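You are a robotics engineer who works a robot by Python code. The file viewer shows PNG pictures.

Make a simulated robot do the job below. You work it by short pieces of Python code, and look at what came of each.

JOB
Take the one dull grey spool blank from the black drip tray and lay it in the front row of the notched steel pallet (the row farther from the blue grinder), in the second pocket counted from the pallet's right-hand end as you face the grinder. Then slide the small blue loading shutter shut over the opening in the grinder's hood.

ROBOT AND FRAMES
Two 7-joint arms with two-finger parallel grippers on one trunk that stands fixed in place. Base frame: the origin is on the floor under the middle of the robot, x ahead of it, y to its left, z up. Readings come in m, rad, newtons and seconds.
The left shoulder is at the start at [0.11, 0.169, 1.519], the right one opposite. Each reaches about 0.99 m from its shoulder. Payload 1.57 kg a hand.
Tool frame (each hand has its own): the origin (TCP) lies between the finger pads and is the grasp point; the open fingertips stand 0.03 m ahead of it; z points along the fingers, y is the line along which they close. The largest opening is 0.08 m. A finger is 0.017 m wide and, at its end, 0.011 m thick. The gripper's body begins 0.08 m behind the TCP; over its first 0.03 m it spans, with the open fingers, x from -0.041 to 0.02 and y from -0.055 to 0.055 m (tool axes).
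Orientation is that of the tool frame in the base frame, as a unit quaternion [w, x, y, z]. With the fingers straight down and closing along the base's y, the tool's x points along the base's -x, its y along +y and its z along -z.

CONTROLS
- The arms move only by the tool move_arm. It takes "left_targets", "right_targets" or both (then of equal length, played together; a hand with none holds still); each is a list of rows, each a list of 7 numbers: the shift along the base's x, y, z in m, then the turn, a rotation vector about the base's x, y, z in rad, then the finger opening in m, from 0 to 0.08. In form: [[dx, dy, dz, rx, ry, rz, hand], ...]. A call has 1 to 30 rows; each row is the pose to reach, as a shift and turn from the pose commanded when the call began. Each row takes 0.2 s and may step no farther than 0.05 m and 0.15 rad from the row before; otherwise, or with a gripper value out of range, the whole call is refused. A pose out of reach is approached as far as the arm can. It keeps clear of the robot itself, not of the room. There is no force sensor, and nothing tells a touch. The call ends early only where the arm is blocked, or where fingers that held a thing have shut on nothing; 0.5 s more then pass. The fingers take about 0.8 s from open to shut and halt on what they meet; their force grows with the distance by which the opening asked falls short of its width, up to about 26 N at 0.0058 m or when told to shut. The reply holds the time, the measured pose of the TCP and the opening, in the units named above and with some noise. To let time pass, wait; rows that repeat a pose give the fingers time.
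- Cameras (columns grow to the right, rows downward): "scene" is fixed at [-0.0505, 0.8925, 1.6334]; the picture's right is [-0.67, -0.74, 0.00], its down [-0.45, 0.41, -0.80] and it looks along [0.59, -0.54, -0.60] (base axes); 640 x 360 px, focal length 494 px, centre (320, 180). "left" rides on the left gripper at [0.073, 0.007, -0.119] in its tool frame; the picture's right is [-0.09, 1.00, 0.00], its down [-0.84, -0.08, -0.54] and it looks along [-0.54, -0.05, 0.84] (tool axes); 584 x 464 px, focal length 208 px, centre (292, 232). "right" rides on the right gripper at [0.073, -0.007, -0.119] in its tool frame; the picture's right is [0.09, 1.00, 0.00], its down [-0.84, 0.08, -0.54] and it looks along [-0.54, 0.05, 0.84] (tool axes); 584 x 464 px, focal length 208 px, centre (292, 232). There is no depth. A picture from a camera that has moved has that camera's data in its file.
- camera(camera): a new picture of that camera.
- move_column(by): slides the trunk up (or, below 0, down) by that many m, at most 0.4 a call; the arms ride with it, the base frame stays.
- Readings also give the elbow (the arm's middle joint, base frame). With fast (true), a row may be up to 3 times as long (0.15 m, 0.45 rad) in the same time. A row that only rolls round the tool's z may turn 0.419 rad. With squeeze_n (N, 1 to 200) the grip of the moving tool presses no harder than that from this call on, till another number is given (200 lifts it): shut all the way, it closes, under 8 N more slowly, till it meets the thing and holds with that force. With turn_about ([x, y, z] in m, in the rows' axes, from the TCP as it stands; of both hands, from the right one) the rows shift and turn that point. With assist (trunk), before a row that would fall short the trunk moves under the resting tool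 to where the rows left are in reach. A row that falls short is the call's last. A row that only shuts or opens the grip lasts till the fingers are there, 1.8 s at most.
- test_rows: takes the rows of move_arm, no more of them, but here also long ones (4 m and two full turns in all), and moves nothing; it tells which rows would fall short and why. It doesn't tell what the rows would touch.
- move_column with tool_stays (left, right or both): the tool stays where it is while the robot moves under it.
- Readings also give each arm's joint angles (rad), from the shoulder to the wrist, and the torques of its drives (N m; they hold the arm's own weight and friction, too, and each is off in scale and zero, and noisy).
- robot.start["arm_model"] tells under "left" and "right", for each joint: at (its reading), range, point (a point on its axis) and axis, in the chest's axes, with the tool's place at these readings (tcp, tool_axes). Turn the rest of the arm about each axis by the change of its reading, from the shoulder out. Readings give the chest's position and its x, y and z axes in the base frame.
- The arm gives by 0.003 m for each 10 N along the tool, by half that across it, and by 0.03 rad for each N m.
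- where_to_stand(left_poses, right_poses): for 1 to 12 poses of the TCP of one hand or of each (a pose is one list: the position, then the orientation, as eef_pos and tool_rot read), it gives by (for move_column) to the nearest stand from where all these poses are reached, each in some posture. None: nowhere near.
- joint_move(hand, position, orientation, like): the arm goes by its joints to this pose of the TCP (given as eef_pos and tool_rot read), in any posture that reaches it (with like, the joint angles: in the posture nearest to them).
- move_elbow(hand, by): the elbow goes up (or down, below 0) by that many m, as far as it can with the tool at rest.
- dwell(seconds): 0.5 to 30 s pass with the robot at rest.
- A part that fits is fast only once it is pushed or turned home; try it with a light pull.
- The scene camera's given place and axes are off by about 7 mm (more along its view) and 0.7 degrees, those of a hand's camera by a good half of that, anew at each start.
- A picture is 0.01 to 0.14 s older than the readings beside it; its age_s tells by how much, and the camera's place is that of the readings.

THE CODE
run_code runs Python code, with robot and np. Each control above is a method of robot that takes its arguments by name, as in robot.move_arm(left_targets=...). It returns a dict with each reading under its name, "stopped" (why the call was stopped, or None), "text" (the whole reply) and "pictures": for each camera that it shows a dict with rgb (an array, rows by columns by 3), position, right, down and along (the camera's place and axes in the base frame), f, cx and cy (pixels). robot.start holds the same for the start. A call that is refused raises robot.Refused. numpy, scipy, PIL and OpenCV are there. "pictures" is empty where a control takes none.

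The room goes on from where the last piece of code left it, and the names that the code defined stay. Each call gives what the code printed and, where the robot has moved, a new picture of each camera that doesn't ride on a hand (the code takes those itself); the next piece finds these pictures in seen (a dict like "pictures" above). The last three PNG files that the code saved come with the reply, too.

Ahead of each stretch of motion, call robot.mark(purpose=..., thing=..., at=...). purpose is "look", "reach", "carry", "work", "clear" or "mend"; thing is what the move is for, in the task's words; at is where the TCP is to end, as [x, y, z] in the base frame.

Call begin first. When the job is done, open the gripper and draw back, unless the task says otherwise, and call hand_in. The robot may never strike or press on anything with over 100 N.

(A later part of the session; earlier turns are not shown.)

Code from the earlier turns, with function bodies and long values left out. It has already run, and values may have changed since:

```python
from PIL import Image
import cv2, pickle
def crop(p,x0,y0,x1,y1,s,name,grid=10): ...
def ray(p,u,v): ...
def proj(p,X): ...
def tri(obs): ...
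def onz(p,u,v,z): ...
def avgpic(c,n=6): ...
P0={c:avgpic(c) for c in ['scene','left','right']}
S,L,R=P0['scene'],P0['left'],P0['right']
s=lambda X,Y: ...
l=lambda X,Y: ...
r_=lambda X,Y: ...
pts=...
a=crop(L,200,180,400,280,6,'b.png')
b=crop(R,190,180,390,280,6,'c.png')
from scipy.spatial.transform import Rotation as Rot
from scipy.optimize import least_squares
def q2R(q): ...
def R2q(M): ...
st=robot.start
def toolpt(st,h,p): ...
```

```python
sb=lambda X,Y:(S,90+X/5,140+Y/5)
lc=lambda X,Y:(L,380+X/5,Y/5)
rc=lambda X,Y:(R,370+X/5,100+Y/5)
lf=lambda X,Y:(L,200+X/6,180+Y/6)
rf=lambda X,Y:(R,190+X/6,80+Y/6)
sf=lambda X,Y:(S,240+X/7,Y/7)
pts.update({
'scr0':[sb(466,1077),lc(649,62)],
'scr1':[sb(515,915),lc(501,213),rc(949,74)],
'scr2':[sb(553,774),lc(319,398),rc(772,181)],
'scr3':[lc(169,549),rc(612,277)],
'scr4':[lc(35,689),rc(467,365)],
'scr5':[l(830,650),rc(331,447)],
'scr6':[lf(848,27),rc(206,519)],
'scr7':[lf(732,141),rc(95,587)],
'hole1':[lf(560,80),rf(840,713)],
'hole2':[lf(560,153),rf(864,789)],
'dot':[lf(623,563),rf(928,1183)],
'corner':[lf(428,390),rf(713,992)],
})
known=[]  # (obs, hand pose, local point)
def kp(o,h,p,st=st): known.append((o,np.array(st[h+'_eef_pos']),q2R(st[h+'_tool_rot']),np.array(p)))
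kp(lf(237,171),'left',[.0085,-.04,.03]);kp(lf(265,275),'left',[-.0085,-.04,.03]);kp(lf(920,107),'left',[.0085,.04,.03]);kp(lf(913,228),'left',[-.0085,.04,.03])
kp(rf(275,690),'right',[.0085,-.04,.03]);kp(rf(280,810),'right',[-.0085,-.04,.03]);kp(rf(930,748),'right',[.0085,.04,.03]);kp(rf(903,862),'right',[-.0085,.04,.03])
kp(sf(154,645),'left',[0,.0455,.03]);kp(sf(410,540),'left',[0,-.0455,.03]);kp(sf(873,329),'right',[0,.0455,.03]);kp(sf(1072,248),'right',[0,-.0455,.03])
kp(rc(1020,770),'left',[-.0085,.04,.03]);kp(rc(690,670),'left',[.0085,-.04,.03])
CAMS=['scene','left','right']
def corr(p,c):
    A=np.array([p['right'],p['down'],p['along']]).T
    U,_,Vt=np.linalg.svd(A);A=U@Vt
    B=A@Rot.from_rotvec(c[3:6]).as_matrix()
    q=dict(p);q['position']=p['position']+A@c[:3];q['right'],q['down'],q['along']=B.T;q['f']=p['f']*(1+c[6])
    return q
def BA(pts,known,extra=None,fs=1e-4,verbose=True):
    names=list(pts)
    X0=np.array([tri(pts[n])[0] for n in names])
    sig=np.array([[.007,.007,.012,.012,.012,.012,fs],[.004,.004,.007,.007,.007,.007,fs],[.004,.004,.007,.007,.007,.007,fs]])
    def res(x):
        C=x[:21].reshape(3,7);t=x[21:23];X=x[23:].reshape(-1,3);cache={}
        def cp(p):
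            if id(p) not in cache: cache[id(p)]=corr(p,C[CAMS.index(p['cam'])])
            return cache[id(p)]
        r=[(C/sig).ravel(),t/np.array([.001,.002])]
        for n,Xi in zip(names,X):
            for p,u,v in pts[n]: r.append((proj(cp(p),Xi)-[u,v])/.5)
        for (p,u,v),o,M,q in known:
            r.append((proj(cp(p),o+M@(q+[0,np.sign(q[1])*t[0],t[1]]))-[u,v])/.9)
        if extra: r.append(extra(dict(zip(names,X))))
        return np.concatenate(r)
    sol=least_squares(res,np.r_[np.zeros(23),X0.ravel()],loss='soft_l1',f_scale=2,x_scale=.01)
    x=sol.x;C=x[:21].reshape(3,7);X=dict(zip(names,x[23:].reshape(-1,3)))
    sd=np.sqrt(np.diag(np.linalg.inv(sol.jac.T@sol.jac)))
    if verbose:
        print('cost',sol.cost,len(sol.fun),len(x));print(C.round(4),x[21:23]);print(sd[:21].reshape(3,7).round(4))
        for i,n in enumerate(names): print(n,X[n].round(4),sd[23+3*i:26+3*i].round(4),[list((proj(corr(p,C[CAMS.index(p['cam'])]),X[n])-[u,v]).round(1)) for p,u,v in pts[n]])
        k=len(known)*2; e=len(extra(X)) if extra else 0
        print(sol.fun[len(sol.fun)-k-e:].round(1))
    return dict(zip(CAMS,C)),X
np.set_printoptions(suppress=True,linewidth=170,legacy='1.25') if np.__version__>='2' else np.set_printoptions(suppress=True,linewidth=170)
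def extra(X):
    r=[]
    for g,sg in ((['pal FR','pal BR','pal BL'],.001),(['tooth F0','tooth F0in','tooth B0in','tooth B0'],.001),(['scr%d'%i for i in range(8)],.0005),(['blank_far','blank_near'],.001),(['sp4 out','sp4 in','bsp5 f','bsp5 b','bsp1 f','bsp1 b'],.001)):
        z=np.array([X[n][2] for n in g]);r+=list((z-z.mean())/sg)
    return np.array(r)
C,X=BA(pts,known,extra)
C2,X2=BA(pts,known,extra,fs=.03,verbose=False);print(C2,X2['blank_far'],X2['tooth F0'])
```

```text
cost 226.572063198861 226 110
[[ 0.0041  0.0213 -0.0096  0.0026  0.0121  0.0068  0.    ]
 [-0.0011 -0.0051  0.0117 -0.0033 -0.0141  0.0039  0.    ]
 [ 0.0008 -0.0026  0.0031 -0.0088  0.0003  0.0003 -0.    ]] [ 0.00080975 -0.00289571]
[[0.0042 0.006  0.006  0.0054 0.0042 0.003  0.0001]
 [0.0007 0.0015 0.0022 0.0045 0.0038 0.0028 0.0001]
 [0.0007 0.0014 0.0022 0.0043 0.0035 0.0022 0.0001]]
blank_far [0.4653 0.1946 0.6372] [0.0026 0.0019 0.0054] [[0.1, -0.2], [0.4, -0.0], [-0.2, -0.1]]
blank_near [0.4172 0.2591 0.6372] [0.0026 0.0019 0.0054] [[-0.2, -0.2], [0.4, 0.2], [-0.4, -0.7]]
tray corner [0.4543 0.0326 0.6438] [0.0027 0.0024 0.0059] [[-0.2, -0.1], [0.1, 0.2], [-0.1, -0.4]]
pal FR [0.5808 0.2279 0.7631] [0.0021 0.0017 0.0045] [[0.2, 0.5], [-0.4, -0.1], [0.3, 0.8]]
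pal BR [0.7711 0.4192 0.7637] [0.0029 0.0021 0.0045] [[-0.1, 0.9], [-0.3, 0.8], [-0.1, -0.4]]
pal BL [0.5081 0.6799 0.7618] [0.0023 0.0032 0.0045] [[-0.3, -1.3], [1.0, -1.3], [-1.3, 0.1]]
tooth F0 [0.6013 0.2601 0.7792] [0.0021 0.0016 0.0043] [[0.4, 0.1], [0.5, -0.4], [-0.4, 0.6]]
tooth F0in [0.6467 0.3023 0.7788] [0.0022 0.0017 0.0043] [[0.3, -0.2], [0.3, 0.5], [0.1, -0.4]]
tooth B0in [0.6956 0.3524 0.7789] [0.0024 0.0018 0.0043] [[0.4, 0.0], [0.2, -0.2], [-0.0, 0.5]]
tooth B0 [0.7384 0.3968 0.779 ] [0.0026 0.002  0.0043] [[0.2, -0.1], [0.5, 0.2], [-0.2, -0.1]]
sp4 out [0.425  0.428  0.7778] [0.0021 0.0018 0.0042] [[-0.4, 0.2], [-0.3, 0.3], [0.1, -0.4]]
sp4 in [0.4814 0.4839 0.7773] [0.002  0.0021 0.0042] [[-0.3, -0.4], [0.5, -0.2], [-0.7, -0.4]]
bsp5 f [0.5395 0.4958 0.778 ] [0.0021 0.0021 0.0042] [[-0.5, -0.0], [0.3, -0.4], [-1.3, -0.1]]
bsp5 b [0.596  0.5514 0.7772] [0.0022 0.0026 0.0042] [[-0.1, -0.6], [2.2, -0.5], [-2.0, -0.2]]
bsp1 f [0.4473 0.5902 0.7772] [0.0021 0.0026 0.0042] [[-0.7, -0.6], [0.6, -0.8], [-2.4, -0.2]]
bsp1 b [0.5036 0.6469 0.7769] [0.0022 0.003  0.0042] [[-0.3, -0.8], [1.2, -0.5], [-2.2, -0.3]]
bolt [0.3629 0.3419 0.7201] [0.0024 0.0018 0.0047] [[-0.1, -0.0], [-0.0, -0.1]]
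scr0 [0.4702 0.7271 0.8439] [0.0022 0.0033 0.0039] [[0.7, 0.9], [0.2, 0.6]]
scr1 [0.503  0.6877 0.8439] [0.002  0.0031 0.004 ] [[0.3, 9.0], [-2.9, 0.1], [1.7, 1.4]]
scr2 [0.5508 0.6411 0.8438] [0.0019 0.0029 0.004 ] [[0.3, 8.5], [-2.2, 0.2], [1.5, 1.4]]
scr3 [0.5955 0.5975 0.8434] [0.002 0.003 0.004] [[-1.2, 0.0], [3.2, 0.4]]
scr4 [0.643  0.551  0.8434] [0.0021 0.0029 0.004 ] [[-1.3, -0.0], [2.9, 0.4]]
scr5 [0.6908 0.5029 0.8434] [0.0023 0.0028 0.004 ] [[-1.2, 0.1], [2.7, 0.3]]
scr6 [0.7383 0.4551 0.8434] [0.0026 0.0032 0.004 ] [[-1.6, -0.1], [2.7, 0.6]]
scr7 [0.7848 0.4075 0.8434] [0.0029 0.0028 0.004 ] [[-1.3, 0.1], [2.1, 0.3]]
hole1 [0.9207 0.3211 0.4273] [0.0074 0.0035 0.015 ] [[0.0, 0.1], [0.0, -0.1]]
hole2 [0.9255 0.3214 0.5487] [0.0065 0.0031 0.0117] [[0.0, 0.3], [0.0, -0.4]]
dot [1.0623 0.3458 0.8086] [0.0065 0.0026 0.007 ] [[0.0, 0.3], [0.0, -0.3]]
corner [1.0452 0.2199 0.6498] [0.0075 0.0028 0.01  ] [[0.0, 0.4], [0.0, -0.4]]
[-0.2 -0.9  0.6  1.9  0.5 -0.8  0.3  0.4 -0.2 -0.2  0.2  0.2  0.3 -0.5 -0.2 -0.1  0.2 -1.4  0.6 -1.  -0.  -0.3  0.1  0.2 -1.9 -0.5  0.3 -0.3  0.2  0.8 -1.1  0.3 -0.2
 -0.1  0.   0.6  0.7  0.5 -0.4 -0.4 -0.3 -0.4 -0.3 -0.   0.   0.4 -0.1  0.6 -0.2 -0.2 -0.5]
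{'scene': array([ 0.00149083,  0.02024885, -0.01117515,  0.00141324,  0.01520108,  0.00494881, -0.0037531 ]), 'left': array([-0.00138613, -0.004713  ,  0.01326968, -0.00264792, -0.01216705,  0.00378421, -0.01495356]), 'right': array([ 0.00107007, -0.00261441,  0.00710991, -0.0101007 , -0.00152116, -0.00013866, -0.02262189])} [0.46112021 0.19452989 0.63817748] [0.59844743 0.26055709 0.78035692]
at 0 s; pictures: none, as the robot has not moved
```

```python
del pts['scr0']
pts['scr1']=[sb(466,1077),lc(501,213),rc(949,74)]
pts['scr2']=[sb(515,915),lc(319,398),rc(772,181)]
pts['scr3']=[sb(553,774),lc(169,549),rc(612,277)]
def extra(X):
    r=[]
    for g,sg in ((['pal FR','pal BR','pal BL'],.001),(['tooth F0','tooth F0in','tooth B0in','tooth B0'],.001),(['scr%d'%i for i in range(1,8)],.0005),(['blank_far','blank_near'],.001),(['sp4 out','sp4 in','bsp5 f','bsp5 b','bsp1 f','bsp1 b'],.001)):
        z=np.array([X[n][2] for n in g]);r+=list((z-z.mean())/sg)
    return np.array(r)
C,X=BA(pts,known,extra)
C2,X2=BA(pts,known,extra,fs=.03,verbose=False);print(C2,X2['blank_far'],X2['tooth F0'])
```

```text
cost 38.417925359776774 223 107
[[ 0.0008  0.0008 -0.0109 -0.0175  0.0162  0.0056 -0.    ]
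 [-0.0016 -0.0048  0.0108  0.0014 -0.0102  0.0035 -0.    ]
 [ 0.0012 -0.0021  0.0036 -0.0018 -0.0026 -0.0006  0.    ]] [ 0.00109315 -0.00165434]
[[0.0039 0.0044 0.0056 0.0042 0.0039 0.0028 0.0001]
 [0.0007 0.0013 0.002  0.0039 0.0035 0.0027 0.0001]
 [0.0007 0.0012 0.0019 0.0037 0.0031 0.0021 0.0001]]
blank_far [0.461  0.194  0.6304] [0.0023 0.0018 0.0049] [[0.1, -0.2], [0.2, -0.2], [0.0, 0.1]]
blank_near [0.4126 0.2589 0.6308] [0.0024 0.0018 0.0049] [[-0.2, 0.0], [0.2, 0.2], [-0.3, -0.5]]
tray corner [0.4498 0.0297 0.6342] [0.0024 0.0022 0.0055] [[-0.1, -0.0], [0.1, -0.1], [-0.1, -0.0]]
pal FR [0.5781 0.2278 0.7589] [0.0019 0.0016 0.004 ] [[0.1, 0.2], [-0.7, -0.3], [0.6, 1.0]]
pal BR [0.7689 0.4198 0.7595] [0.0026 0.0021 0.004 ] [[-0.2, 0.5], [-0.9, 0.6], [0.4, -0.3]]
pal BL [0.5056 0.6822 0.7591] [0.002  0.003  0.0039] [[-0.1, -0.0], [-0.1, -0.4], [-0.1, 0.4]]
tooth F0 [0.5991 0.26   0.7735] [0.0019 0.0015 0.0039] [[0.2, 0.2], [0.2, -0.5], [-0.3, 0.8]]
tooth F0in [0.6448 0.3026 0.773 ] [0.002  0.0016 0.0039] [[0.1, -0.1], [-0.1, 0.4], [0.3, -0.3]]
tooth B0in [0.694  0.353  0.7731] [0.0021 0.0017 0.0039] [[0.1, 0.1], [-0.2, -0.3], [0.2, 0.7]]
tooth B0 [0.737  0.3976 0.7731] [0.0023 0.0019 0.0039] [[-0.0, -0.0], [-0.1, -0.0], [0.0, 0.0]]
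sp4 out [0.4219 0.4284 0.7767] [0.0019 0.0018 0.0037] [[-0.1, 0.4], [-0.9, 0.7], [0.8, -0.4]]
sp4 in [0.4785 0.4847 0.7761] [0.0018 0.0019 0.0037] [[-0.1, -0.2], [-0.1, 0.2], [0.2, -0.3]]
bsp5 f [0.5366 0.4968 0.7768] [0.0018 0.002  0.0037] [[-0.4, 0.0], [-0.2, -0.3], [-0.2, 0.0]]
bsp5 b [0.5931 0.5525 0.7761] [0.0019 0.0024 0.0037] [[0.2, -0.5], [1.6, -0.3], [-0.7, 0.0]]
bsp1 f [0.4442 0.5917 0.777 ] [0.0019 0.0024 0.0037] [[-0.4, -0.0], [0.1, -0.2], [-0.6, -0.2]]
bsp1 b [0.5007 0.6485 0.7764] [0.0019 0.0027 0.0037] [[0.1, -0.1], [0.6, 0.0], [-0.4, -0.1]]
bolt [0.359  0.3417 0.7175] [0.0022 0.0018 0.0042] [[0.2, 0.0], [0.1, 0.1]]
scr1 [0.4968 0.7199 0.8079] [0.0019 0.0031 0.0035] [[0.4, 0.1], [-0.1, 0.5], [0.6, 0.0]]
scr2 [0.5474 0.6683 0.808 ] [0.0018 0.0028 0.0035] [[-0.1, -0.1], [0.0, -0.1], [-0.1, -0.0]]
scr3 [0.5966 0.619  0.808 ] [0.0019 0.0025 0.0035] [[0.0, 0.1], [-0.2, 0.4], [0.3, -0.3]]
scr4 [0.6473 0.5696 0.808 ] [0.002  0.0023 0.0036] [[-0.0, 0.1], [0.1, -0.1]]
scr5 [0.6984 0.5182 0.808 ] [0.0021 0.0021 0.0036] [[0.1, 0.0], [-0.1, -0.1]]
scr6 [0.749  0.4675 0.808 ] [0.0024 0.002  0.0036] [[-0.1, -0.3], [0.0, 0.3]]
scr7 [0.7985 0.4173 0.808 ] [0.0026 0.0019 0.0036] [[0.3, -0.3], [-0.4, 0.1]]
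hole1 [0.9264 0.3236 0.3996] [0.0071 0.0035 0.0151] [[-0.0, -0.1], [-0.0, 0.1]]
hole2 [0.9307 0.3236 0.5271] [0.0063 0.003  0.0117] [[0.0, 0.1], [0.0, -0.1]]
dot [1.0697 0.3481 0.7953] [0.0064 0.0026 0.0069] [[-0.0, -0.1], [-0.0, 0.1]]
corner [1.0526 0.2199 0.6319] [0.0073 0.0027 0.0099] [[0.0, 0.1], [0.0, -0.1]]
[ 0.1 -1.   0.7  1.6 -0.1 -0.6 -0.2  0.2 -0.3 -0.3  0.1  0.1  0.5 -0.5  0.  -0.1 -0.2  0.   0.5 -0.4 -0.2 -0.2  0.1 -0.4 -0.8  0.2  0.2  0.2 -0.3  0.3 -0.   0.3 -0.2
 -0.1 -0.  -0.2  0.   0.  -0.   0.  -0.   0.1 -0.2  0.2  0.2 -0.4  0.2 -0.4  0.5 -0.1]
{'scene': array([ 0.00093638,  0.00126823, -0.00297935, -0.01726607,  0.01607581,  0.00571824, -0.00920818]), 'left': array([-0.00166829, -0.00481629,  0.01172688,  0.00075113, -0.0096541 ,  0.00370074, -0.00407133]), 'right': array([ 0.00125132, -0.00196161,  0.00372968, -0.00204408, -0.00276233, -0.00061722, -0.00185871])} [0.46053732 0.19402357 0.62962381] [0.5989906  0.26011686 0.77319805]
at 0 s; pictures: none, as the robot has not moved
```

```python
k=np.sqrt(.5); Wm=np.array([[k,-k,0],[k,k,0],[0,0,1]])  # rows a (right), n (toward grinder), z
toW=lambda X:Wm@np.array(X); toB=lambda w:Wm.T@np.array(w)
cc=lambda p:corr(p,C[p['cam']])
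for n in X: print(n,toW(X[n]).round(4))
def onn(o,nv):
    p,u,v=o;o_,d=ray(cc(p),u,v);o_=toW(o_);d=toW(d);return o_+d*(nv-o_[1])/d[1]
def triW(obs):
    Xx,e=tri([(cc(p),u,v) for p,u,v in obs]);return toW(Xx).round(4),e
sa=lambda X,Y:(S,90+X/6,Y/6)
print('handle foot low',triW([sb(518,508),lc(375,574),rc(903,358)]))
print('handle corner low',triW([sb(594,508),lc(325,497),rc(897,303)]))
print('shutter BL',triW([sb(545,752),lc(268,482),rc(752,248)]))
print('shutter BR',triW([sb(664,316),lf(800,100),rc(180,577)]))
for nm,o in dict(open_BR=sb(512,733),open_TL=sb(107,290),open_l2=sb(100,360),open_l3=sb(135,765),open_l4=sb(262,1099),open_top=sb(165,190),seam_b=sb(420,1040),dh1=sa(85,858),dh2=sa(152,752),edge=sa(665,0)).items():
    print(nm,onn(o,.86).round(3))
def ortho(p,z,a0,a1,n0,n1,res,name=None):
    A,N=np.meshgrid(np.arange(a0,a1,res),np.arange(n1,n0,-res))
    Wp=np.stack([A,N,np.full_like(A,z)],-1).reshape(-1,3)@Wm
    uv=proj(cc(p),Wp).reshape(A.shape+(2,)).astype(np.float32)-.5
    im=cv2.remap(p['rgb'],uv[...,0],uv[...,1],cv2.INTER_CUBIC)
    g=.02 if a1-a0>.2 else .01
    for a in np.arange(np.ceil(a0/g)*g,a1,g):
        x=int(round((a-a0)/res));cv2.line(im,(x,0),(x,8),(255,255,0));cv2.putText(im,'%.2f'%a,(x-14,20),0,.35,(255,0,0))
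    for n in np.arange(np.ceil(n0/g)*g,n1,g):
        y=int(round((n1-n)/res));cv2.line(im,(0,y),(8,y),(255,255,0));cv2.putText(im,'%.2f'%n,(10,y+4),0,.35,(255,0,0))
    if name: Image.fromarray(im).save(name)
    return im
ortho(S,.774,-.16,.34,.54,.88,.0005,'a.png');ortho(L,.774,-.16,.34,.54,.88,.0005,'b.png');ortho(R,.774,-.16,.34,.54,.88,.0005,'c.png');
```

```text
blank_far [0.1888 0.4632 0.6304]
blank_near [0.1087 0.4748 0.6308]
tray corner [0.297  0.3391 0.6342]
pal FR [0.2477 0.5699 0.7589]
pal BR [0.2468 0.8405 0.7595]
pal BL [-0.1249  0.8399  0.7591]
tooth F0 [0.2398 0.6075 0.7735]
tooth F0in [0.242  0.6699 0.773 ]
tooth B0in [0.2411 0.7403 0.7731]
tooth B0 [0.2399 0.8023 0.7731]
sp4 out [-0.0046  0.6013  0.7767]
sp4 in [-0.0044  0.6811  0.7761]
bsp5 f [0.0281 0.7307 0.7768]
bsp5 b [0.0287 0.8101 0.7761]
bsp1 f [-0.1043  0.7325  0.777 ]
bsp1 b [-0.1045  0.8126  0.7764]
bolt [0.0123 0.4955 0.7175]
scr1 [-0.1577  0.8604  0.8079]
scr2 [-0.0855  0.8596  0.808 ]
scr3 [-0.0158  0.8595  0.808 ]
scr4 [0.055  0.8605 0.808 ]
scr5 [0.1274 0.8603 0.808 ]
scr6 [0.199  0.8602 0.808 ]
scr7 [0.2696 0.8597 0.808 ]
hole1 [0.4262 0.8839 0.3996]
hole2 [0.4292 0.8869 0.5271]
dot [0.5103 1.0025 0.7953]
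corner [0.5888 0.8998 0.6319]
handle foot low (array([-0.0098,  0.8523,  0.9589]), [array([0.1, 0.3]), array([-0.6, -0.1]), array([0.5, 0.5])])
handle corner low (array([-0.0097,  0.8226,  0.9603]), [array([0.3, 0.1]), array([-0.1,  1.1]), array([ 0.5, -0.5])])
shutter BL (array([-0.0409,  0.8507,  0.8542]), [array([-0.1, -0.2]), array([ 0.5, -0.2]), array([-0.5, -0.2])])
shutter BR (array([0.2302, 0.8528, 0.849 ]), [array([0.2, 0.3]), array([-0.1,  0.7]), array([ 0.3, -0.3])])
open_BR [-0.046  0.86   0.871]
open_TL [-0.222  0.86   1.248]
open_l2 [-0.235  0.86   1.237]
open_l3 [-0.279  0.86   1.139]
open_l4 [-0.28  0.86  0.99]
open_top [-0.181  0.86   1.247]
seam_b [-0.184  0.86   0.873]
dh1 [-0.2    0.86   1.314]
dh2 [-0.162  0.86   1.315]
edge [0.318 0.86  1.311]
at 0 s; pictures: a.png, b.png, c.png
```

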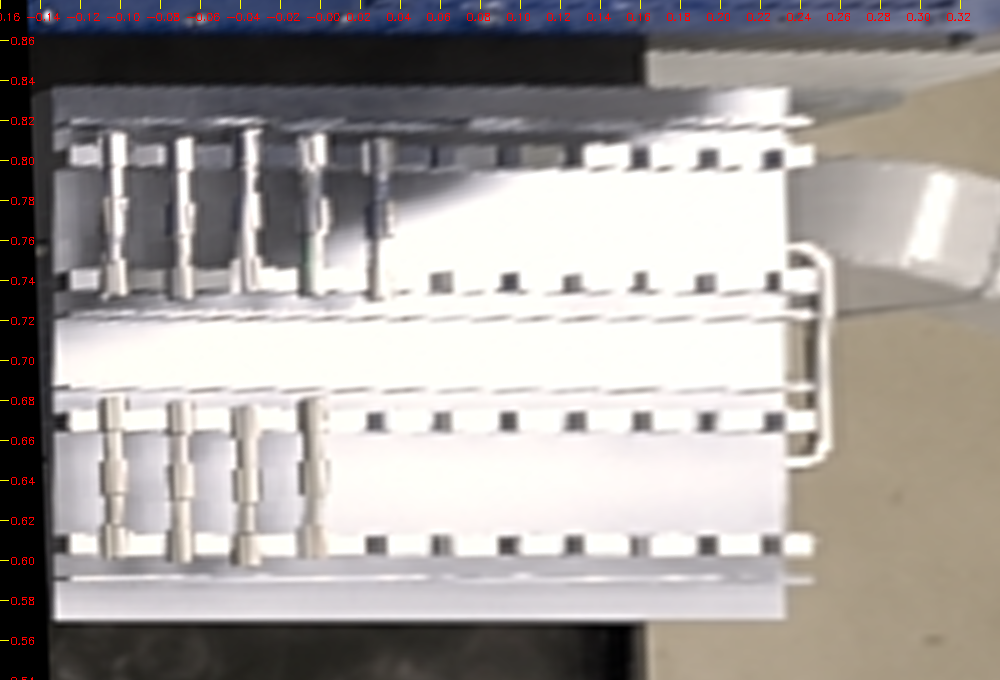

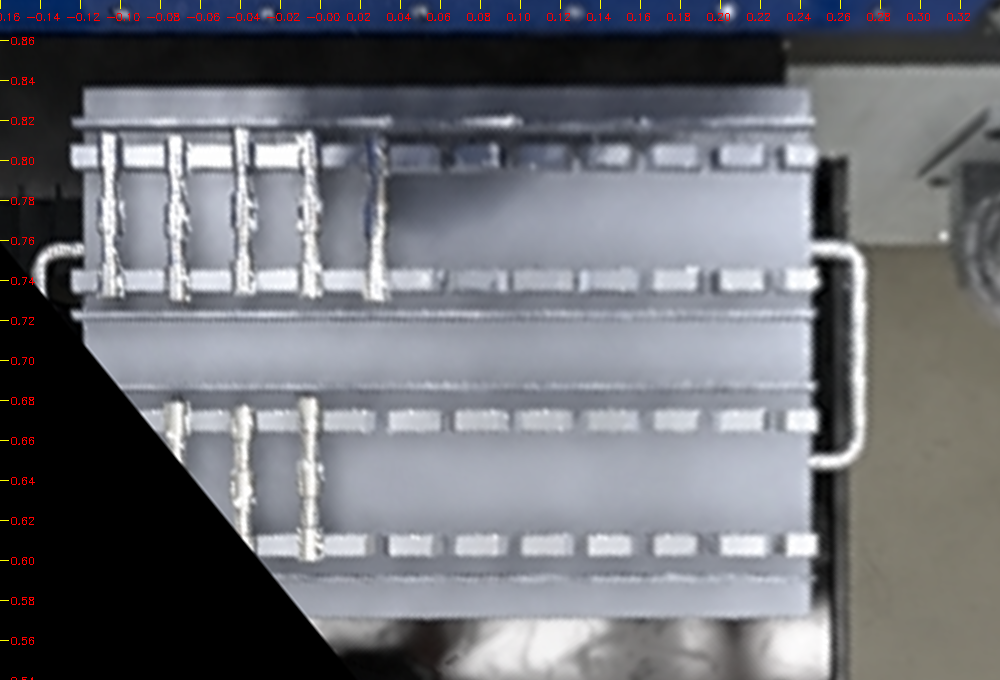

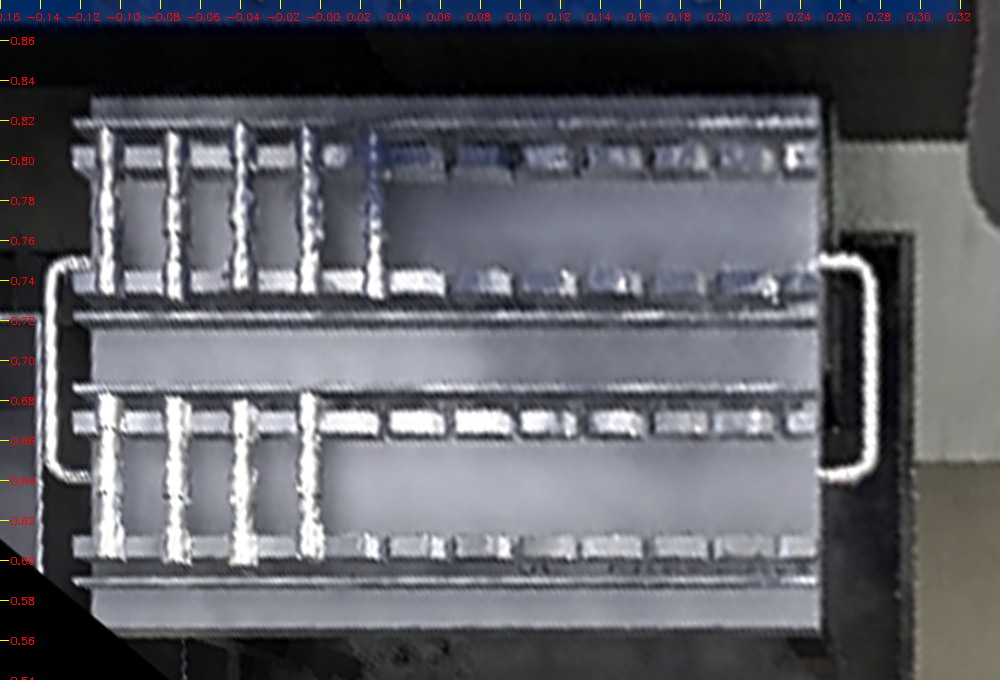

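```python
def Rtool(yaw_deg,pitch_deg=0):
    # yaw: base direction of the tool's x with fingers down; pitch tips the fingers away from the camera side
    y=np.radians(yaw_deg);x=np.array([np.cos(y),np.sin(y),0]);z=np.array([0,0,-1.]);yy=np.cross(z,x)
    p=np.radians(pitch_deg)
    return np.array([x*np.cos(p)+z*np.sin(p),yy,z*np.cos(p)-x*np.sin(p)]).T
pose=lambda w,M:list(map(float,np.r_[toB(w),R2q(M)]))
print('handle top',onn(sb(512,108),.82), onn(sb(430,105),.852), onn(sb(560,300),.818))
pick=pose([.149,.469,.657],Rtool(126.8));place=pose([.1945,.6385,.80],Rtool(225));over=pose([.1945,.6385,.87],Rtool(225))
for nm,ps in dict(pick=[pick],place=[place],both=[pick,place,over]).items():
    print(nm,robot.where_to_stand(left_poses=ps)['text'])
for pit in (30,45,60,75,90):
    hs=[pose([a,.805,1.06],Rtool(225,pit)) for a in(-.01,-.14,-.28)]+[pose([0,.72,1.08],Rtool(225,pit))]
    print(pit,robot.where_to_stand(left_poses=hs)['text'],'|',robot.where_to_stand(left_poses=hs+[pick,place])['text'])
```

```text
handle top [-0.02531815  0.82        1.16131619] [-0.01240068  0.852       1.15233226] [-0.01927579  0.818       1.07355136]
pick by: -0.2
place by: -0.2
both by: -0.1
30 by: 0.0 | by: -0.1
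45 by: 0.0 | by: -0.2
60 by: 0.0 | by: -0.1
75 by: 0.0 | by: -0.1
90 by: -0.1 | by: -0.1
at 0 s; pictures: scene
```

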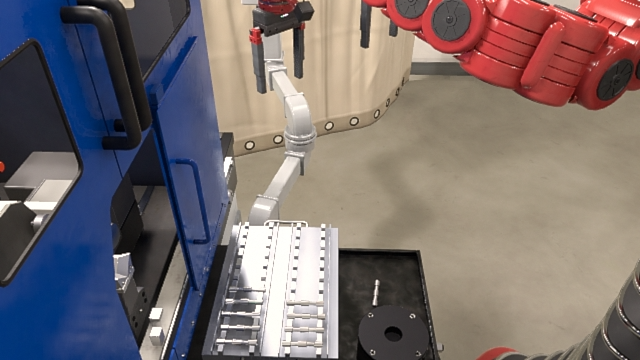

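```python
print('pendant knee',triW([(S,300,136),(R,235,248)]))
print('pendant up',triW([(S,275,65),(R,200,318)]))
AM=robot.start['arm_model']
def fk(h,q,chest):
    m=AM[h];M=np.eye(3);t=np.zeros(3);ps=[]
    for i in range(7):
        p=np.array(m['point'][i]);Ri=Rot.from_rotvec(np.array(m['axis'][i])*(q[i]-m['at'][i])).as_matrix()
        ps.append(M@p+t+chest); t=M@(p-Ri@p)+t;M=M@Ri
    return M@np.array(m['tcp'])+t+chest,M@np.array(m['tool_axes']).T,ps
def ik(h,pos,M,q0,chest):
    rg=np.array(AM[h]['range'])
    def f(q):
        p,Mq,_=fk(h,q,chest);return np.r_[(p-pos)*10,Rot.from_matrix(Mq@M.T).as_rotvec()*2,(q-q0)*np.array([1,3,2,4,1,3,1])*.02]
    s_=least_squares(f,np.clip(q0,rg[:,0]+1e-4,rg[:,1]-1e-4),bounds=(rg[:,0],rg[:,1]));return s_.x,np.linalg.norm(s_.fun[:6])
for by in(-.2,-.25):
    ch=np.array(st['chest position'])+[0,0,by];q=np.array(st['left_joint angles'])
    for w,M in [([.16,.55,.9],Rtool(150)),([.149,.469,.76],Rtool(126.8)),([.149,.469,.657],Rtool(126.8)),([.149,.469,.82],Rtool(140)),([.17,.55,.86],Rtool(180)),([.1945,.6385,.86],Rtool(225)),([.1945,.6385,.80],Rtool(225)),([.1,.66,.95],Rtool(225,25)),([0,.72,1.08],Rtool(225,55)),([-.01,.805,1.05],Rtool(225,55)),([-.14,.805,1.05],Rtool(225,55)),([-.28,.805,1.05],Rtool(225,55)),([-.28,.72,1.1],Rtool(225,55))]:
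        q,e=ik('left',toB(w),M,q,ch);ps=fk('left',q,ch)[2];print(by,w,q.round(2),round(e,4),toW(ps[3]).round(2),toW(ps[5]).round(2))
```

```text
pendant knee (array([0.8381, 0.7027, 0.6504]), [array([0.9, 0.6]), array([0.3, 0.9])])
pendant up (array([1.1727, 0.8249, 0.7729]), [array([-0., -0.]), array([ 0., -0.])])
-0.2 [0.16, 0.55, 0.9] [ 0.74  0.65 -0.36 -0.3   0.36 -0.25 -0.86] 0.2035 [0.16 0.53 1.29] [0.17 0.57 1.1 ]
-0.2 [0.149, 0.469, 0.76] [ 0.9   0.48 -0.63 -0.3  -0.27 -0.13 -0.31] 0.0939 [0.18 0.49 1.17] [0.15 0.48 0.98]
-0.2 [0.149, 0.469, 0.657] [ 1.16  0.25 -0.63 -0.29 -1.48 -0.25  0.49] 0.003 [0.11 0.5  1.06] [0.15 0.47 0.87]
-0.2 [0.149, 0.469, 0.82] [ 0.94  0.58 -0.63 -0.3   0.4  -0.18 -0.75] 0.1825 [0.16 0.49 1.22] [0.16 0.49 1.03]
-0.2 [0.17, 0.55, 0.86] [ 0.89  0.63 -0.51 -0.28  0.46 -0.23 -0.26] 0.0003 [0.15 0.52 1.27] [0.17 0.55 1.08]
-0.2 [0.1945, 0.6385, 0.86] [ 0.74  0.58 -0.32 -0.19  0.13 -0.33  0.6 ] 0.0005 [0.14 0.56 1.25] [0.19 0.64 1.08]
-0.2 [0.1945, 0.6385, 0.8] [ 0.71  0.52 -0.29 -0.16 -0.01 -0.31  0.66] 0.0001 [0.14 0.57 1.19] [0.19 0.64 1.02]
-0.2 [0.1, 0.66, 0.95] [-0.06  0.65  0.34 -0.3  -0.98 -0.14  1.02] 0.3711 [0.14 0.51 1.29] [0.12 0.59 1.12]
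-0.2 [0, 0.72, 1.08] [-0.42  0.65  0.63 -0.16 -1.64 -0.11  1.31] 0.938 [0.12 0.46 1.26] [0.06 0.61 1.15]
-0.2 [-0.01, 0.805, 1.05] [-0.25  0.65  0.63 -0.19 -2.06 -0.01  1.66] 0.1187 [0.07 0.49 1.26] [-0.01  0.64  1.16]
-0.2 [-0.14, 0.805, 1.05] [ 0.05  0.65  0.63 -0.19 -2.16  0.07  1.58] 0.0294 [-0.02  0.51  1.26] [-0.14  0.63  1.17]
-0.2 [-0.28, 0.805, 1.05] [ 0.54  0.59  0.48 -0.17 -2.06  0.17  1.53] 0.0003 [-0.12  0.54  1.24] [-0.28  0.63  1.17]
-0.2 [-0.28, 0.72, 1.1] [ 0.6   0.29  0.63  0.22 -1.89  0.4   2.6 ] 0.0023 [-0.18  0.47  1.07] [-0.28  0.54  1.22]
-0.25 [0.16, 0.55, 0.9] [ 1.19  0.65 -0.63 -0.08  0.43 -0.53 -0.56] 0.6522 [0.09 0.52 1.21] [0.2  0.63 1.08]
-0.25 [0.149, 0.469, 0.76] [ 0.94  0.56 -0.63 -0.3   0.32 -0.16 -0.9 ] 0.1516 [0.16 0.5  1.17] [0.16 0.49 0.97]
-0.25 [0.149, 0.469, 0.657] [ 0.94  0.38 -0.63 -0.3  -0.96 -0.16  0.28] 0.1217 [0.16 0.49 1.07] [0.16 0.48 0.87]
-0.25 [0.149, 0.469, 0.82] [ 0.94  0.65 -0.63 -0.3   0.62 -0.24 -0.94] 0.3597 [0.16 0.48 1.21] [0.17 0.5  1.01]
-0.25 [0.17, 0.55, 0.86] [ 0.62  0.65 -0.28 -0.3   0.28 -0.27 -0.31] 0.2347 [0.17 0.53 1.25] [0.19 0.57 1.06]
-0.25 [0.1945, 0.6385, 0.86] [ 0.59  0.63 -0.2  -0.22  0.15 -0.34  0.49] 0.0004 [0.15 0.55 1.24] [0.19 0.64 1.08]
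-0.25 [0.1945, 0.6385, 0.8] [ 0.59  0.57 -0.2  -0.2   0.07 -0.31  0.54] 0.0001 [0.15 0.57 1.19] [0.19 0.64 1.02]
-0.25 [0.1, 0.66, 0.95] [ 0.03  0.65  0.22 -0.3  -0.95 -0.18  1.15] 0.7696 [0.17 0.52 1.26] [0.15 0.6  1.08]
-0.25 [0, 0.72, 1.08] [-0.39  0.65  0.63  0.2  -0.37 -0.59 -0.34] 0.8525 [0.11 0.47 1.21] [0.04 0.63 1.28]
-0.25 [-0.01, 0.805, 1.05] [-0.21  0.65  0.63  0.08 -0.14 -0.4  -0.36] 0.4187 [0.06 0.49 1.21] [0.01 0.68 1.2 ]
-0.25 [-0.14, 0.805, 1.05] [ 0.17  0.65  0.63  0.07  0.18 -0.45 -0.73] 0.4133 [-0.05  0.51  1.21] [-0.15  0.68  1.2 ]
-0.25 [-0.28, 0.805, 1.05] [ 0.53  0.65  0.63  0.01  0.48 -0.42 -1.11] 0.0432 [-0.16  0.48  1.21] [-0.28  0.63  1.17]
-0.25 [-0.28, 0.72, 1.1] [ 0.56  0.65  0.63  0.15  0.4  -0.64 -0.91] 0.5131 [-0.17  0.48  1.21] [-0.32  0.59  1.26]
at 0 s; pictures: none, as the robot has not moved
```

```python
rng=np.random.default_rng(0)
RG=np.array(AM['left']['range']);G=np.array([1,3,2,4,1,3,1])
def ikc(pos,M,q0,chest,wc=.05):
    mid=RG.mean(1);hw=(RG[:,1]-RG[:,0])/2
    def f(q):
        p,Mq,_=fk('left',q,chest);return np.r_[(p-pos)*30,Rot.from_matrix(Mq@M.T).as_rotvec()*6,((q-mid)/hw)**3*wc]
    s_=least_squares(f,np.clip(q0,RG[:,0]+1e-4,RG[:,1]-1e-4),bounds=(RG[:,0],RG[:,1]),max_nfev=150);return s_.x,np.linalg.norm(s_.fun[:6])
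for by in(0,-.1,-.2):
    ch=np.array(st['chest position'])+[0,0,by]
    for w,M in [([.16,.55,.95],Rtool(150)),([.149,.469,.657],Rtool(126.8)),([.149,.469,.84],Rtool(140)),([.1945,.6385,.80],Rtool(225)),([0,.72,1.08],Rtool(225,55)),([-.01,.805,1.05],Rtool(225,55)),([-.28,.805,1.05],Rtool(225,55))]:
        q,e=ikc(toB(w),M,np.array([1.5,.3,-.4,.25,.3,-.4,0]),ch);ps=fk('left',q,ch)[2];print(by,w,q.round(2),round(e,4),toW(ps[3]).round(2),toW(ps[5]).round(2))
def rowto(p0,M0,p,M,g): return list(map(float,np.r_[np.array(p)-p0,Rot.from_matrix(M@M0.T).as_rotvec(),g]))
p0=np.array(st['left_eef_pos']);M0=q2R(st['left_tool_rot'])
t=robot.test_rows(left_targets=[rowto(p0,M0,toB([.149,.469,.95]),Rtool(126.8),.04),rowto(p0,M0,toB([.149,.469,.8]),Rtool(126.8),.04),rowto(p0,M0,toB([.149,.469,.657]),Rtool(126.8),.04)])
print(t)
```

```text
0 [0.16, 0.55, 0.95] [ 0.81  0.48 -0.43 -0.25 -0.21 -0.17 -0.28] 0.0008 [0.16 0.55 1.36] [0.16 0.55 1.16]
0 [0.149, 0.469, 0.657] [ 0.37  0.12 -0.05  0.14 -0.11 -0.29 -1.2 ] 0.6287 [0.1  0.39 1.07] [0.14 0.46 0.89]
0 [0.149, 0.469, 0.84] [ 1.91 -0.05 -0.56 -0.23 -2.02 -0.48 -0.05] 0.0011 [-0.01  0.45  1.17] [0.15 0.47 1.05]
0 [0.1945, 0.6385, 0.8] [ 0.46  0.26 -0.07  0.14 -0.1  -0.43  0.45] 0.2486 [0.13 0.5  1.15] [0.19 0.63 1.02]
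0 [0, 0.72, 1.08] [ 0.99  0.09 -0.46  0.63 -0.53 -0.56 -0.8 ] 0.0009 [0.13 0.41 1.14] [0.   0.54 1.2 ]
0 [-0.01, 0.805, 1.05] [ 1.1   0.13 -0.37  0.5  -0.38 -0.48 -0.52] 0.0003 [0.07 0.46 1.12] [-0.01  0.63  1.17]
0 [-0.28, 0.805, 1.05] [ 1.1   0.22  0.32  0.35  0.94 -0.4  -0.4 ] 0.0001 [-0.23  0.44  1.16] [-0.28  0.63  1.17]
-0.1 [0.16, 0.55, 0.95] [ 0.85  0.61 -0.46 -0.3   0.39 -0.2  -0.8 ] 0.0014 [0.15 0.53 1.36] [0.16 0.55 1.16]
-0.1 [0.149, 0.469, 0.657] [ 0.88 -0.01 -0.37  0.32 -0.77 -0.45 -1.62] 0.0001 [0.13 0.32 1.  ] [0.15 0.47 0.87]
-0.1 [0.149, 0.469, 0.84] [ 0.9   0.44 -0.63 -0.3  -0.54 -0.13  0.17] 0.3336 [0.18 0.49 1.25] [0.16 0.48 1.06]
-0.1 [0.1945, 0.6385, 0.8] [ 0.71  0.4  -0.27 -0.07 -0.22 -0.33  0.7 ] 0.0001 [0.13 0.57 1.19] [0.19 0.64 1.02]
-0.1 [0, 0.72, 1.08] [ 0.95  0.24 -0.63  0.65 -1.15 -0.61 -1.04] 0.2055 [0.17 0.46 1.15] [0.   0.55 1.21]
-0.1 [-0.01, 0.805, 1.05] [ 1.05  0.2  -0.46  0.55 -0.66 -0.58 -0.62] 0.0006 [0.1  0.49 1.08] [-0.01  0.63  1.17]
-0.1 [-0.28, 0.805, 1.05] [ 1.71  0.23 -0.35  0.47  0.01 -0.62 -0.66] 0.0006 [-0.16  0.51  1.07] [-0.28  0.63  1.17]
-0.2 [0.16, 0.55, 0.95] [ 1.19  0.65 -0.63 -0.08  0.43 -0.53 -0.56] 1.9566 [0.09 0.52 1.26] [0.2  0.63 1.13]
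-0.2 [0.149, 0.469, 0.657] [ 1.96 -0.06 -0.57 -0.25 -2.02 -0.5  -0.27] 0.0012 [-0.02  0.45  0.97] [0.15 0.47 0.87]
-0.2 [0.149, 0.469, 0.84] [ 0.95  0.61 -0.63 -0.3   0.53 -0.21 -0.87] 0.7447 [0.16 0.49 1.24] [0.17 0.5  1.05]
-0.2 [0.1945, 0.6385, 0.8] [ 0.81  0.51 -0.37 -0.14 -0.02 -0.33  0.72] 0.0003 [0.13 0.57 1.19] [0.19 0.64 1.01]
-0.2 [0, 0.72, 1.08] [ 0.91  0.4  -0.63  0.64 -1.54 -0.68 -1.07] 0.0197 [0.17 0.49 1.13] [0.   0.54 1.2 ]
-0.2 [-0.01, 0.805, 1.05] [ 1.04  0.31 -0.52  0.55 -0.93 -0.66 -0.65] 0.0009 [0.11 0.53 1.06] [-0.01  0.63  1.17]
-0.2 [-0.28, 0.805, 1.05] [ 1.8   0.3  -0.5   0.47 -0.24 -0.68 -0.64] 0.0011 [-0.16  0.54  1.05] [-0.28  0.63  1.17]
{'stopped': None, 'text': 'left hand would fall short: row 1, 2, 3 (row 1: joint 3, 6 at its end (1 is at the shoulder); short by 0.326 m and 0.855 rad; another posture of the arm reaches the last pose; with assist the robot looks for a place from which the rows are in reach)', 'left hand would fall short': 'row 1, 2, 3 (row 1: joint 3, 6 at its end (1 is at the shoulder); short by 0.326 m and 0.855 rad; another posture of the arm reaches the last pose; with assist the robot looks for a place from which the rows are in reach)', 'pictures': {}}
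at 0 s; pictures: scene
```

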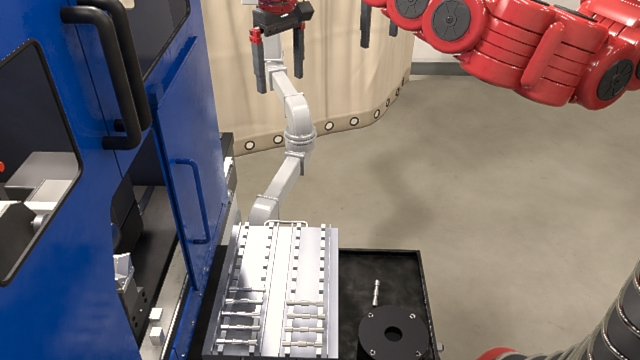

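```python
from scipy.optimize import minimize
def rodr(v):
    t=np.sqrt(v@v)
    if t<1e-12: return np.eye(3)
    x,y,z=v/t;K=np.array([[0,-z,y],[z,0,-x],[-y,x,0]]);return np.eye(3)+np.sin(t)*K+(1-np.cos(t))*K@K
AMn={h:{k_:np.array(v) for k_,v in AM[h].items()} for h in AM}
def fk(h,q,chest):
    m=AMn[h];M=np.eye(3);t=np.zeros(3);ps=[];ax=[]
    for i in range(7):
        p=m['point'][i];Ri=rodr(m['axis'][i]*(q[i]-m['at'][i]))
        ps.append(M@p+t+chest);ax.append(M@m['axis'][i]); t=M@(p-Ri@p)+t;M=M@Ri
    return M@m['tcp']+t+chest,M@m['tool_axes'].T,np.array(ps),np.array(ax)
def errJ(h,q,chest,pos,M):
    p,Mq,ps,ax=fk(h,q,chest)
    return np.r_[p-pos,Rot.from_matrix(Mq@M.T).as_rotvec()],np.vstack([np.cross(ax,p-ps).T,ax.T])
def best(h,pos,M,q0,chest):
    x0=np.r_[q0,0]
    A=np.block([[np.diag(G),-np.ones((7,1))],[-np.diag(G),-np.ones((7,1))]]);b=np.r_[-RG[:,0]*G,RG[:,1]*G]
    r=minimize(lambda x:-x[7],x0,jac=lambda x:np.r_[np.zeros(7),-1],method='SLSQP',bounds=[(q0[i]-1.3/G[i],q0[i]+1.3/G[i]) for i in range(7)]+[(-2,2)],constraints=[{'type':'eq','fun':lambda x:errJ(h,x[:7],chest,pos,M)[0],'jac':lambda x:np.c_[errJ(h,x[:7],chest,pos,M)[1],np.zeros(6)]},{'type':'ineq','fun':lambda x:A@x+b,'jac':lambda x:A}],options=dict(maxiter=60))
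    e=np.linalg.norm(errJ(h,r.x[:7],chest,pos,M)[0]);return r.x[:7],(r.x[7] if e<1e-3 else -9)
wps=[([.18,.68,1.05],170),([.17,.6,.92],150),([.16,.53,.83],140),([.149,.48,.76],127),([.149,.469,.657],127),([.155,.50,.80],150),([.17,.56,.84],180),([.1945,.6385,.84],225),([.1945,.6385,.80],225)]
for h,q00 in(('left',[.8,.45,-.35,-.15,0,-.25,-.3]),('right',[-.3,.45,-.25,-.1,0,-.35,.5])):
  for by in(-.03,-.05,-.08,-.1,-.15,-.2,-.25,-.3,-.35):
    ch=np.array(st['chest position'])+[0,0,by];out=[]
    for w,y in wps:
        q,mg=best(h,toB(w),Rtool(y),np.array(q00),ch);out.append((round(mg,2),round(q[3],2)))
    print(h,by,out)
```

```text
left -0.03 [(0.26, -0.07), (0.47, -0.18), (0.35, -0.21), (0.52, -0.17), (1.24, 0.08), (0.38, -0.2), (0.51, -0.17), (0.83, -0.04), (0.9, 0.04)]
left -0.05 [(0.21, -0.06), (0.43, -0.19), (0.29, -0.22), (0.41, -0.2), (1.17, -0.01), (0.28, -0.23), (0.45, -0.18), (0.76, -0.06), (0.9, -0.0)]
left -0.08 [(0.13, -0.04), (0.34, -0.2), (0.23, -0.24), (0.25, -0.23), (0.88, -0.08), (0.15, -0.26), (0.37, -0.2), (0.66, -0.09), (0.79, -0.05)]
left -0.1 [(0.09, -0.02), (0.27, -0.2), (0.21, -0.25), (0.16, -0.26), (0.7, -0.12), (0.02, -0.29), (0.33, -0.21), (0.6, -0.11), (0.73, -0.07)]
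left -0.15 [(-0.05, -0.1), (0.1, -0.27), (0.15, -0.26), (-0.14, -0.33), (0.39, -0.2), (0.04, -0.29), (0.25, -0.23), (0.45, -0.13), (0.57, -0.11)]
left -0.2 [(-0.13, -0.07), (-0.02, -0.29), (0.08, -0.28), (-0.1, -0.32), (0.11, -0.27), (0.03, -0.29), (0.14, -0.26), (0.29, -0.14), (0.42, -0.13)]
left -0.25 [(-0.18, -0.03), (-0.16, -0.29), (-0.1, -0.32), (-0.05, -0.31), (-0.27, -0.26), (-0.07, -0.31), (-0.03, -0.31), (0.14, -0.16), (0.26, -0.14)]
left -0.3 [(-9, -0.48), (-0.29, -0.28), (-0.26, -0.36), (-9, -0.36), (-0.23, -0.31), (-0.33, -0.38), (-0.16, -0.34), (-0.0, -0.17), (0.11, -0.16)]
left -0.35 [(-9, -0.06), (-0.4, -0.26), (-0.33, -0.38), (-0.59, -0.44), (-0.07, -0.32), (-0.46, -0.41), (-0.26, -0.34), (-0.13, -0.16), (-0.03, -0.17)]
right -0.03 [(-9, 0.14), (-9, 0.14), (-9, 0.14), (-9, 0.14), (-9, 0.13), (-9, 0.14), (-9, 0.14), (-9, 0.14), (-9, 0.14)]
right -0.05 [(-9, 0.14), (-9, 0.14), (-9, 0.14), (-9, 0.14), (-9, 0.14), (-9, 0.14), (-9, 0.14), (-9, 0.14), (-9, 0.14)]
right -0.08 [(-9, 0.14), (-9, 0.14), (-9, 0.14), (-9, 0.14), (-9, 0.14), (0.65, 0.09), (-9, 0.14), (-9, 0.14), (-9, 0.14)]
right -0.1 [(-9, 0.14), (-9, 0.14), (0.43, 0.13), (0.8, 0.05), (-9, 0.14), (0.78, 0.03), (-9, 0.14), (-9, 0.14), (-9, 0.14)]
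right -0.15 [(-9, 0.14), (-9, 0.14), (0.63, 0.02), (0.78, 0.01), (-9, 0.14), (0.67, -0.02), (-9, 0.14), (-9, 0.14), (-9, 0.14)]
right -0.2 [(-9, 0.14), (-9, 0.14), (0.53, 0.02), (0.64, -0.02), (0.89, 0.03), (0.52, -0.04), (0.44, 0.05), (-9, 0.14), (-9, 0.14)]
right -0.25 [(-9, 0.13), (-9, 0.14), (0.43, 0.02), (0.51, -0.03), (0.77, -0.01), (0.39, -0.05), (0.4, 0.02), (-9, 0.14), (-9, 0.14)]
right -0.3 [(-9, 0.1), (-9, 0.14), (0.31, 0.03), (0.36, -0.05), (0.62, -0.04), (0.27, -0.03), (0.3, 0.03), (-9, 0.14), (-9, 0.14)]
right -0.35 [(-9, 0.08), (-9, 0.14), (0.19, 0.04), (0.12, -0.15), (0.49, -0.05), (0.19, -0.01), (0.2, 0.03), (-9, 0.14), (-9, 0.14)]
at 0 s; pictures: none, as the robot has not moved
```

```python
from scipy.interpolate import CubicSpline, PchipInterpolator
cmd={'p':np.array(st['left_eef_pos']),'M':q2R(st['left_tool_rot']),'g':.08}
def mkrows(wl,step=.04,rstep=.12,start=None,nmin=3):
    c=start or cmd
    Ps=np.array([c['p']]+[toB(w[0]) for w in wl]);Vs=np.array([np.zeros(3)]+[Rot.from_matrix(w[1]@c['M'].T).as_rotvec() for w in wl]);Gs=np.array([c['g']]+[w[2] for w in wl])
    d=np.maximum(np.linalg.norm(np.diff(Ps,axis=0),axis=1)/step,np.linalg.norm(np.diff(Vs,axis=0),axis=1)/rstep)+1e-6
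    s_=np.r_[0,np.cumsum(d)];f=PchipInterpolator(s_,np.c_[Ps-c['p'],Vs,Gs])
    ss=np.linspace(0,s_[-1],2000);Y=f(ss)
    dd=np.maximum(np.linalg.norm(np.diff(Y[:,:3],axis=0),axis=1)/step,np.linalg.norm(np.diff(Y[:,3:6],axis=0),axis=1)/rstep)+1e-12
    cs=np.r_[0,np.cumsum(dd)];n=nmin
    while True:
        i=np.arange(n);v=np.minimum(1,np.minimum((i+1)/2.5,(n-i)/3.))
        if v.sum()>=cs[-1]: break
        n+=1
    u=np.cumsum(v)/v.sum()*cs[-1]
    rows=f(np.interp(u,cs,ss));rows[:,6]=np.clip(rows[:,6],0,.08)
    return [list(map(float,r)) for r in rows]
def show(r):
    M=q2R(r['left_tool_rot'])
    print('stopped',r['stopped'],'| t',r['clock'],'W',toW(r['left_eef_pos']).round(4),'cmd',toW(cmd['p']).round(4),'rot err',Rot.from_matrix(M@cmd['M'].T).as_rotvec().round(3),'w',r['left_width'])
    print(' q',r['left_joint angles'],'tq',r['left_joint torques'],'elbow',toW(r['left_elbow']).round(3),'chest',r['chest position'])
def go(wl,step=.04,rstep=.12,nmin=3,**kw):
    global last
    rows=mkrows(wl,step,rstep,nmin=nmin)
    last=robot.move_arm(left_targets=rows,**kw)
    cmd.update(p=toB(wl[-1][0]),M=wl[-1][1],g=wl[-1][2]);show(last)
    if last['stopped'] or 'short' in last['text']: print(last['text'])
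    return last
path1=[([.18,.675,1.05],Rtool(170),.07),([.17,.61,.93],Rtool(152),.055),([.157,.53,.845],Rtool(138),.042),([.15,.483,.775],Rtool(129),.035),([.149,.469,.72],Rtool(126.8),.035)]
rows=mkrows(path1+[([.149,.469,.657],Rtool(126.8),.035)]);print(len(rows));print(robot.test_rows(left_targets=rows)['text'])
rows=mkrows([(np.array(w)+[0,0,.05],M,g) for w,M,g in path1+[([.149,.469,.657],Rtool(126.8),.035)]]);print(len(rows));print(robot.test_rows(left_targets=rows)['text'])
```

```text
18
every row is in reach
17
left hand would fall short: row 4, 5, 6, 7, 8, 9, 10, 11, 12, 13, 14, 15, 16, 17 (row 4: joint 3, 6 at its end (1 is at the shoulder); short by 0.037 m and 0.07 rad; another posture of the arm reaches the last pose; with assist the robot looks for a place from which the rows are in reach)
at 0 s; pictures: scene
```

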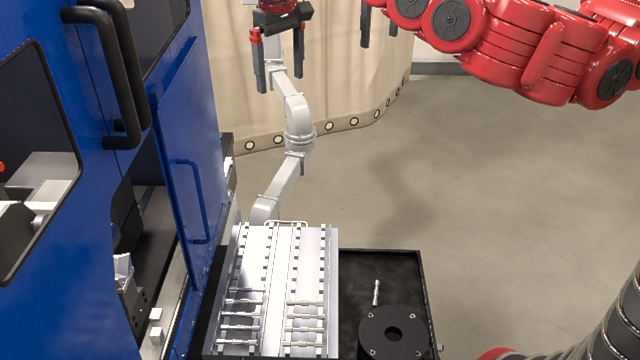

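```python
rest=[([.149,.469,.650],Rtool(126.8),.035),([.15,.475,.75],Rtool(132),0),([.156,.505,.815],Rtool(155),0),([.175,.57,.85],Rtool(190),0),([.1945,.6385,.84],Rtool(225),0),([.1945,.6385,.795],Rtool(225),0),([.185,.645,.86],Rtool(225),.03),([.09,.69,.97],Rtool(225,25),.04),([-.01,.74,1.06],Rtool(225,45),.04),([-.01,.805,1.02],Rtool(225,45),.04),([-.14,.805,1.02],Rtool(225,45),.04),([-.28,.805,1.02],Rtool(225,45),.04),([-.28,.72,1.08],Rtool(225,45),.04)]
rows=[rowto(cmd['p'],cmd['M'],toB(w),M,g) for w,M,g in path1+rest];print(len(rows));print(robot.test_rows(left_targets=rows)['text'])
rows=mkrows(path1);print(len(rows));print(robot.test_rows(left_targets=rows)['text'])
rows=rows+[rowto(cmd['p'],cmd['M'],toB(w),M,g) for w,M,g in rest];print(len(rows));print(robot.test_rows(left_targets=rows)['text'])
```

```text
18
left hand would fall short: row 1 (row 1: joint 3, 6 at its end (1 is at the shoulder); short by 0.066 m and 0.07 rad; another posture of the arm reaches the last pose; with assist the robot looks for a place from which the rows are in reach)
17
every row is in reach
30
every row is in reach
at 0 s; pictures: scene
```

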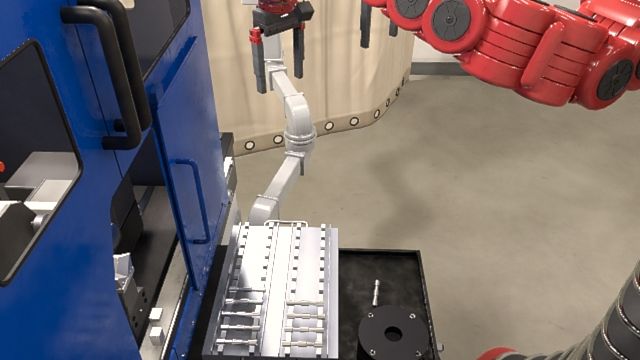

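```python
for dn in(-.015,0,.02):
  for pit in(-8,0,10):
    pa=[([.18,.675+dn,1.05],Rtool(170,pit),.07),([.17,.61+dn,.93],Rtool(152,pit*.5),.055)]+path1[2:]
    rows=mkrows(pa);rows=(rows+[rowto(cmd['p'],cmd['M'],toB(w),M,g) for w,M,g in rest])[:30]
    print(dn,pit,robot.test_rows(left_targets=rows)['text'][:170])
```

```text
-0.015 -8 left hand would fall short: row 10, 11, 12, 13 (row 10: joint 2, 3, 4 at its end (1 is at the shoulder); short by 0.03 m and 0.07 rad; another posture of the arm reaches 
-0.015 0 left hand would fall short: row 4, 5, 6, 7, 8, 9, 10, 11, 12, 13, 14, 15, 16, 17, 18, 19, 20, 21 (row 4: joint 3, 6 at its end (1 is at the shoulder); short by 0.04 m and
-0.015 10 left hand would fall short: row 2, 3, 4, 5, 6, 7, 8, 9, 10, 11, 12, 13, 14, 15, 16, 17, 18, 19, 20, 21 (row 2: joint 3, 6 at its end (1 is at the shoulder); short by 0.01
0 -8 left hand would fall short: row 11, 12, 13, 14 (row 11: joint 3, 4 at its end (1 is at the shoulder); short by 0.019 m and 0.035 rad; another posture of the arm reaches t
0 0 every row is in reach
0 10 left hand would fall short: row 2, 3, 4, 5, 6, 7, 8, 9, 10, 11, 12, 13, 14, 15, 16, 17, 18, 19, 20, 21, 22 (row 2: joint 3, 6 at its end (1 is at the shoulder); short by 
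0.02 -8 left hand would fall short: row 12, 13, 14 (row 12: joint 3, 4 at its end (1 is at the shoulder); short by 0.04 m and 0.07 rad; another posture of the arm reaches the las
0.02 0 left hand would fall short: row 11, 12, 13, 14 (row 11: joint 3, 4 at its end (1 is at the shoulder); short by 0.01 m and 0.017 rad; another posture of the arm reaches th
0.02 10 left hand would fall short: row 3, 4, 5, 6, 7, 8, 9, 10, 11, 12, 13, 14, 15, 16, 17, 18, 19, 20, 21, 22 (row 3: joint 3, 6 at its end (1 is at the shoulder); short by 0.0
at 0 s; pictures: scene
```

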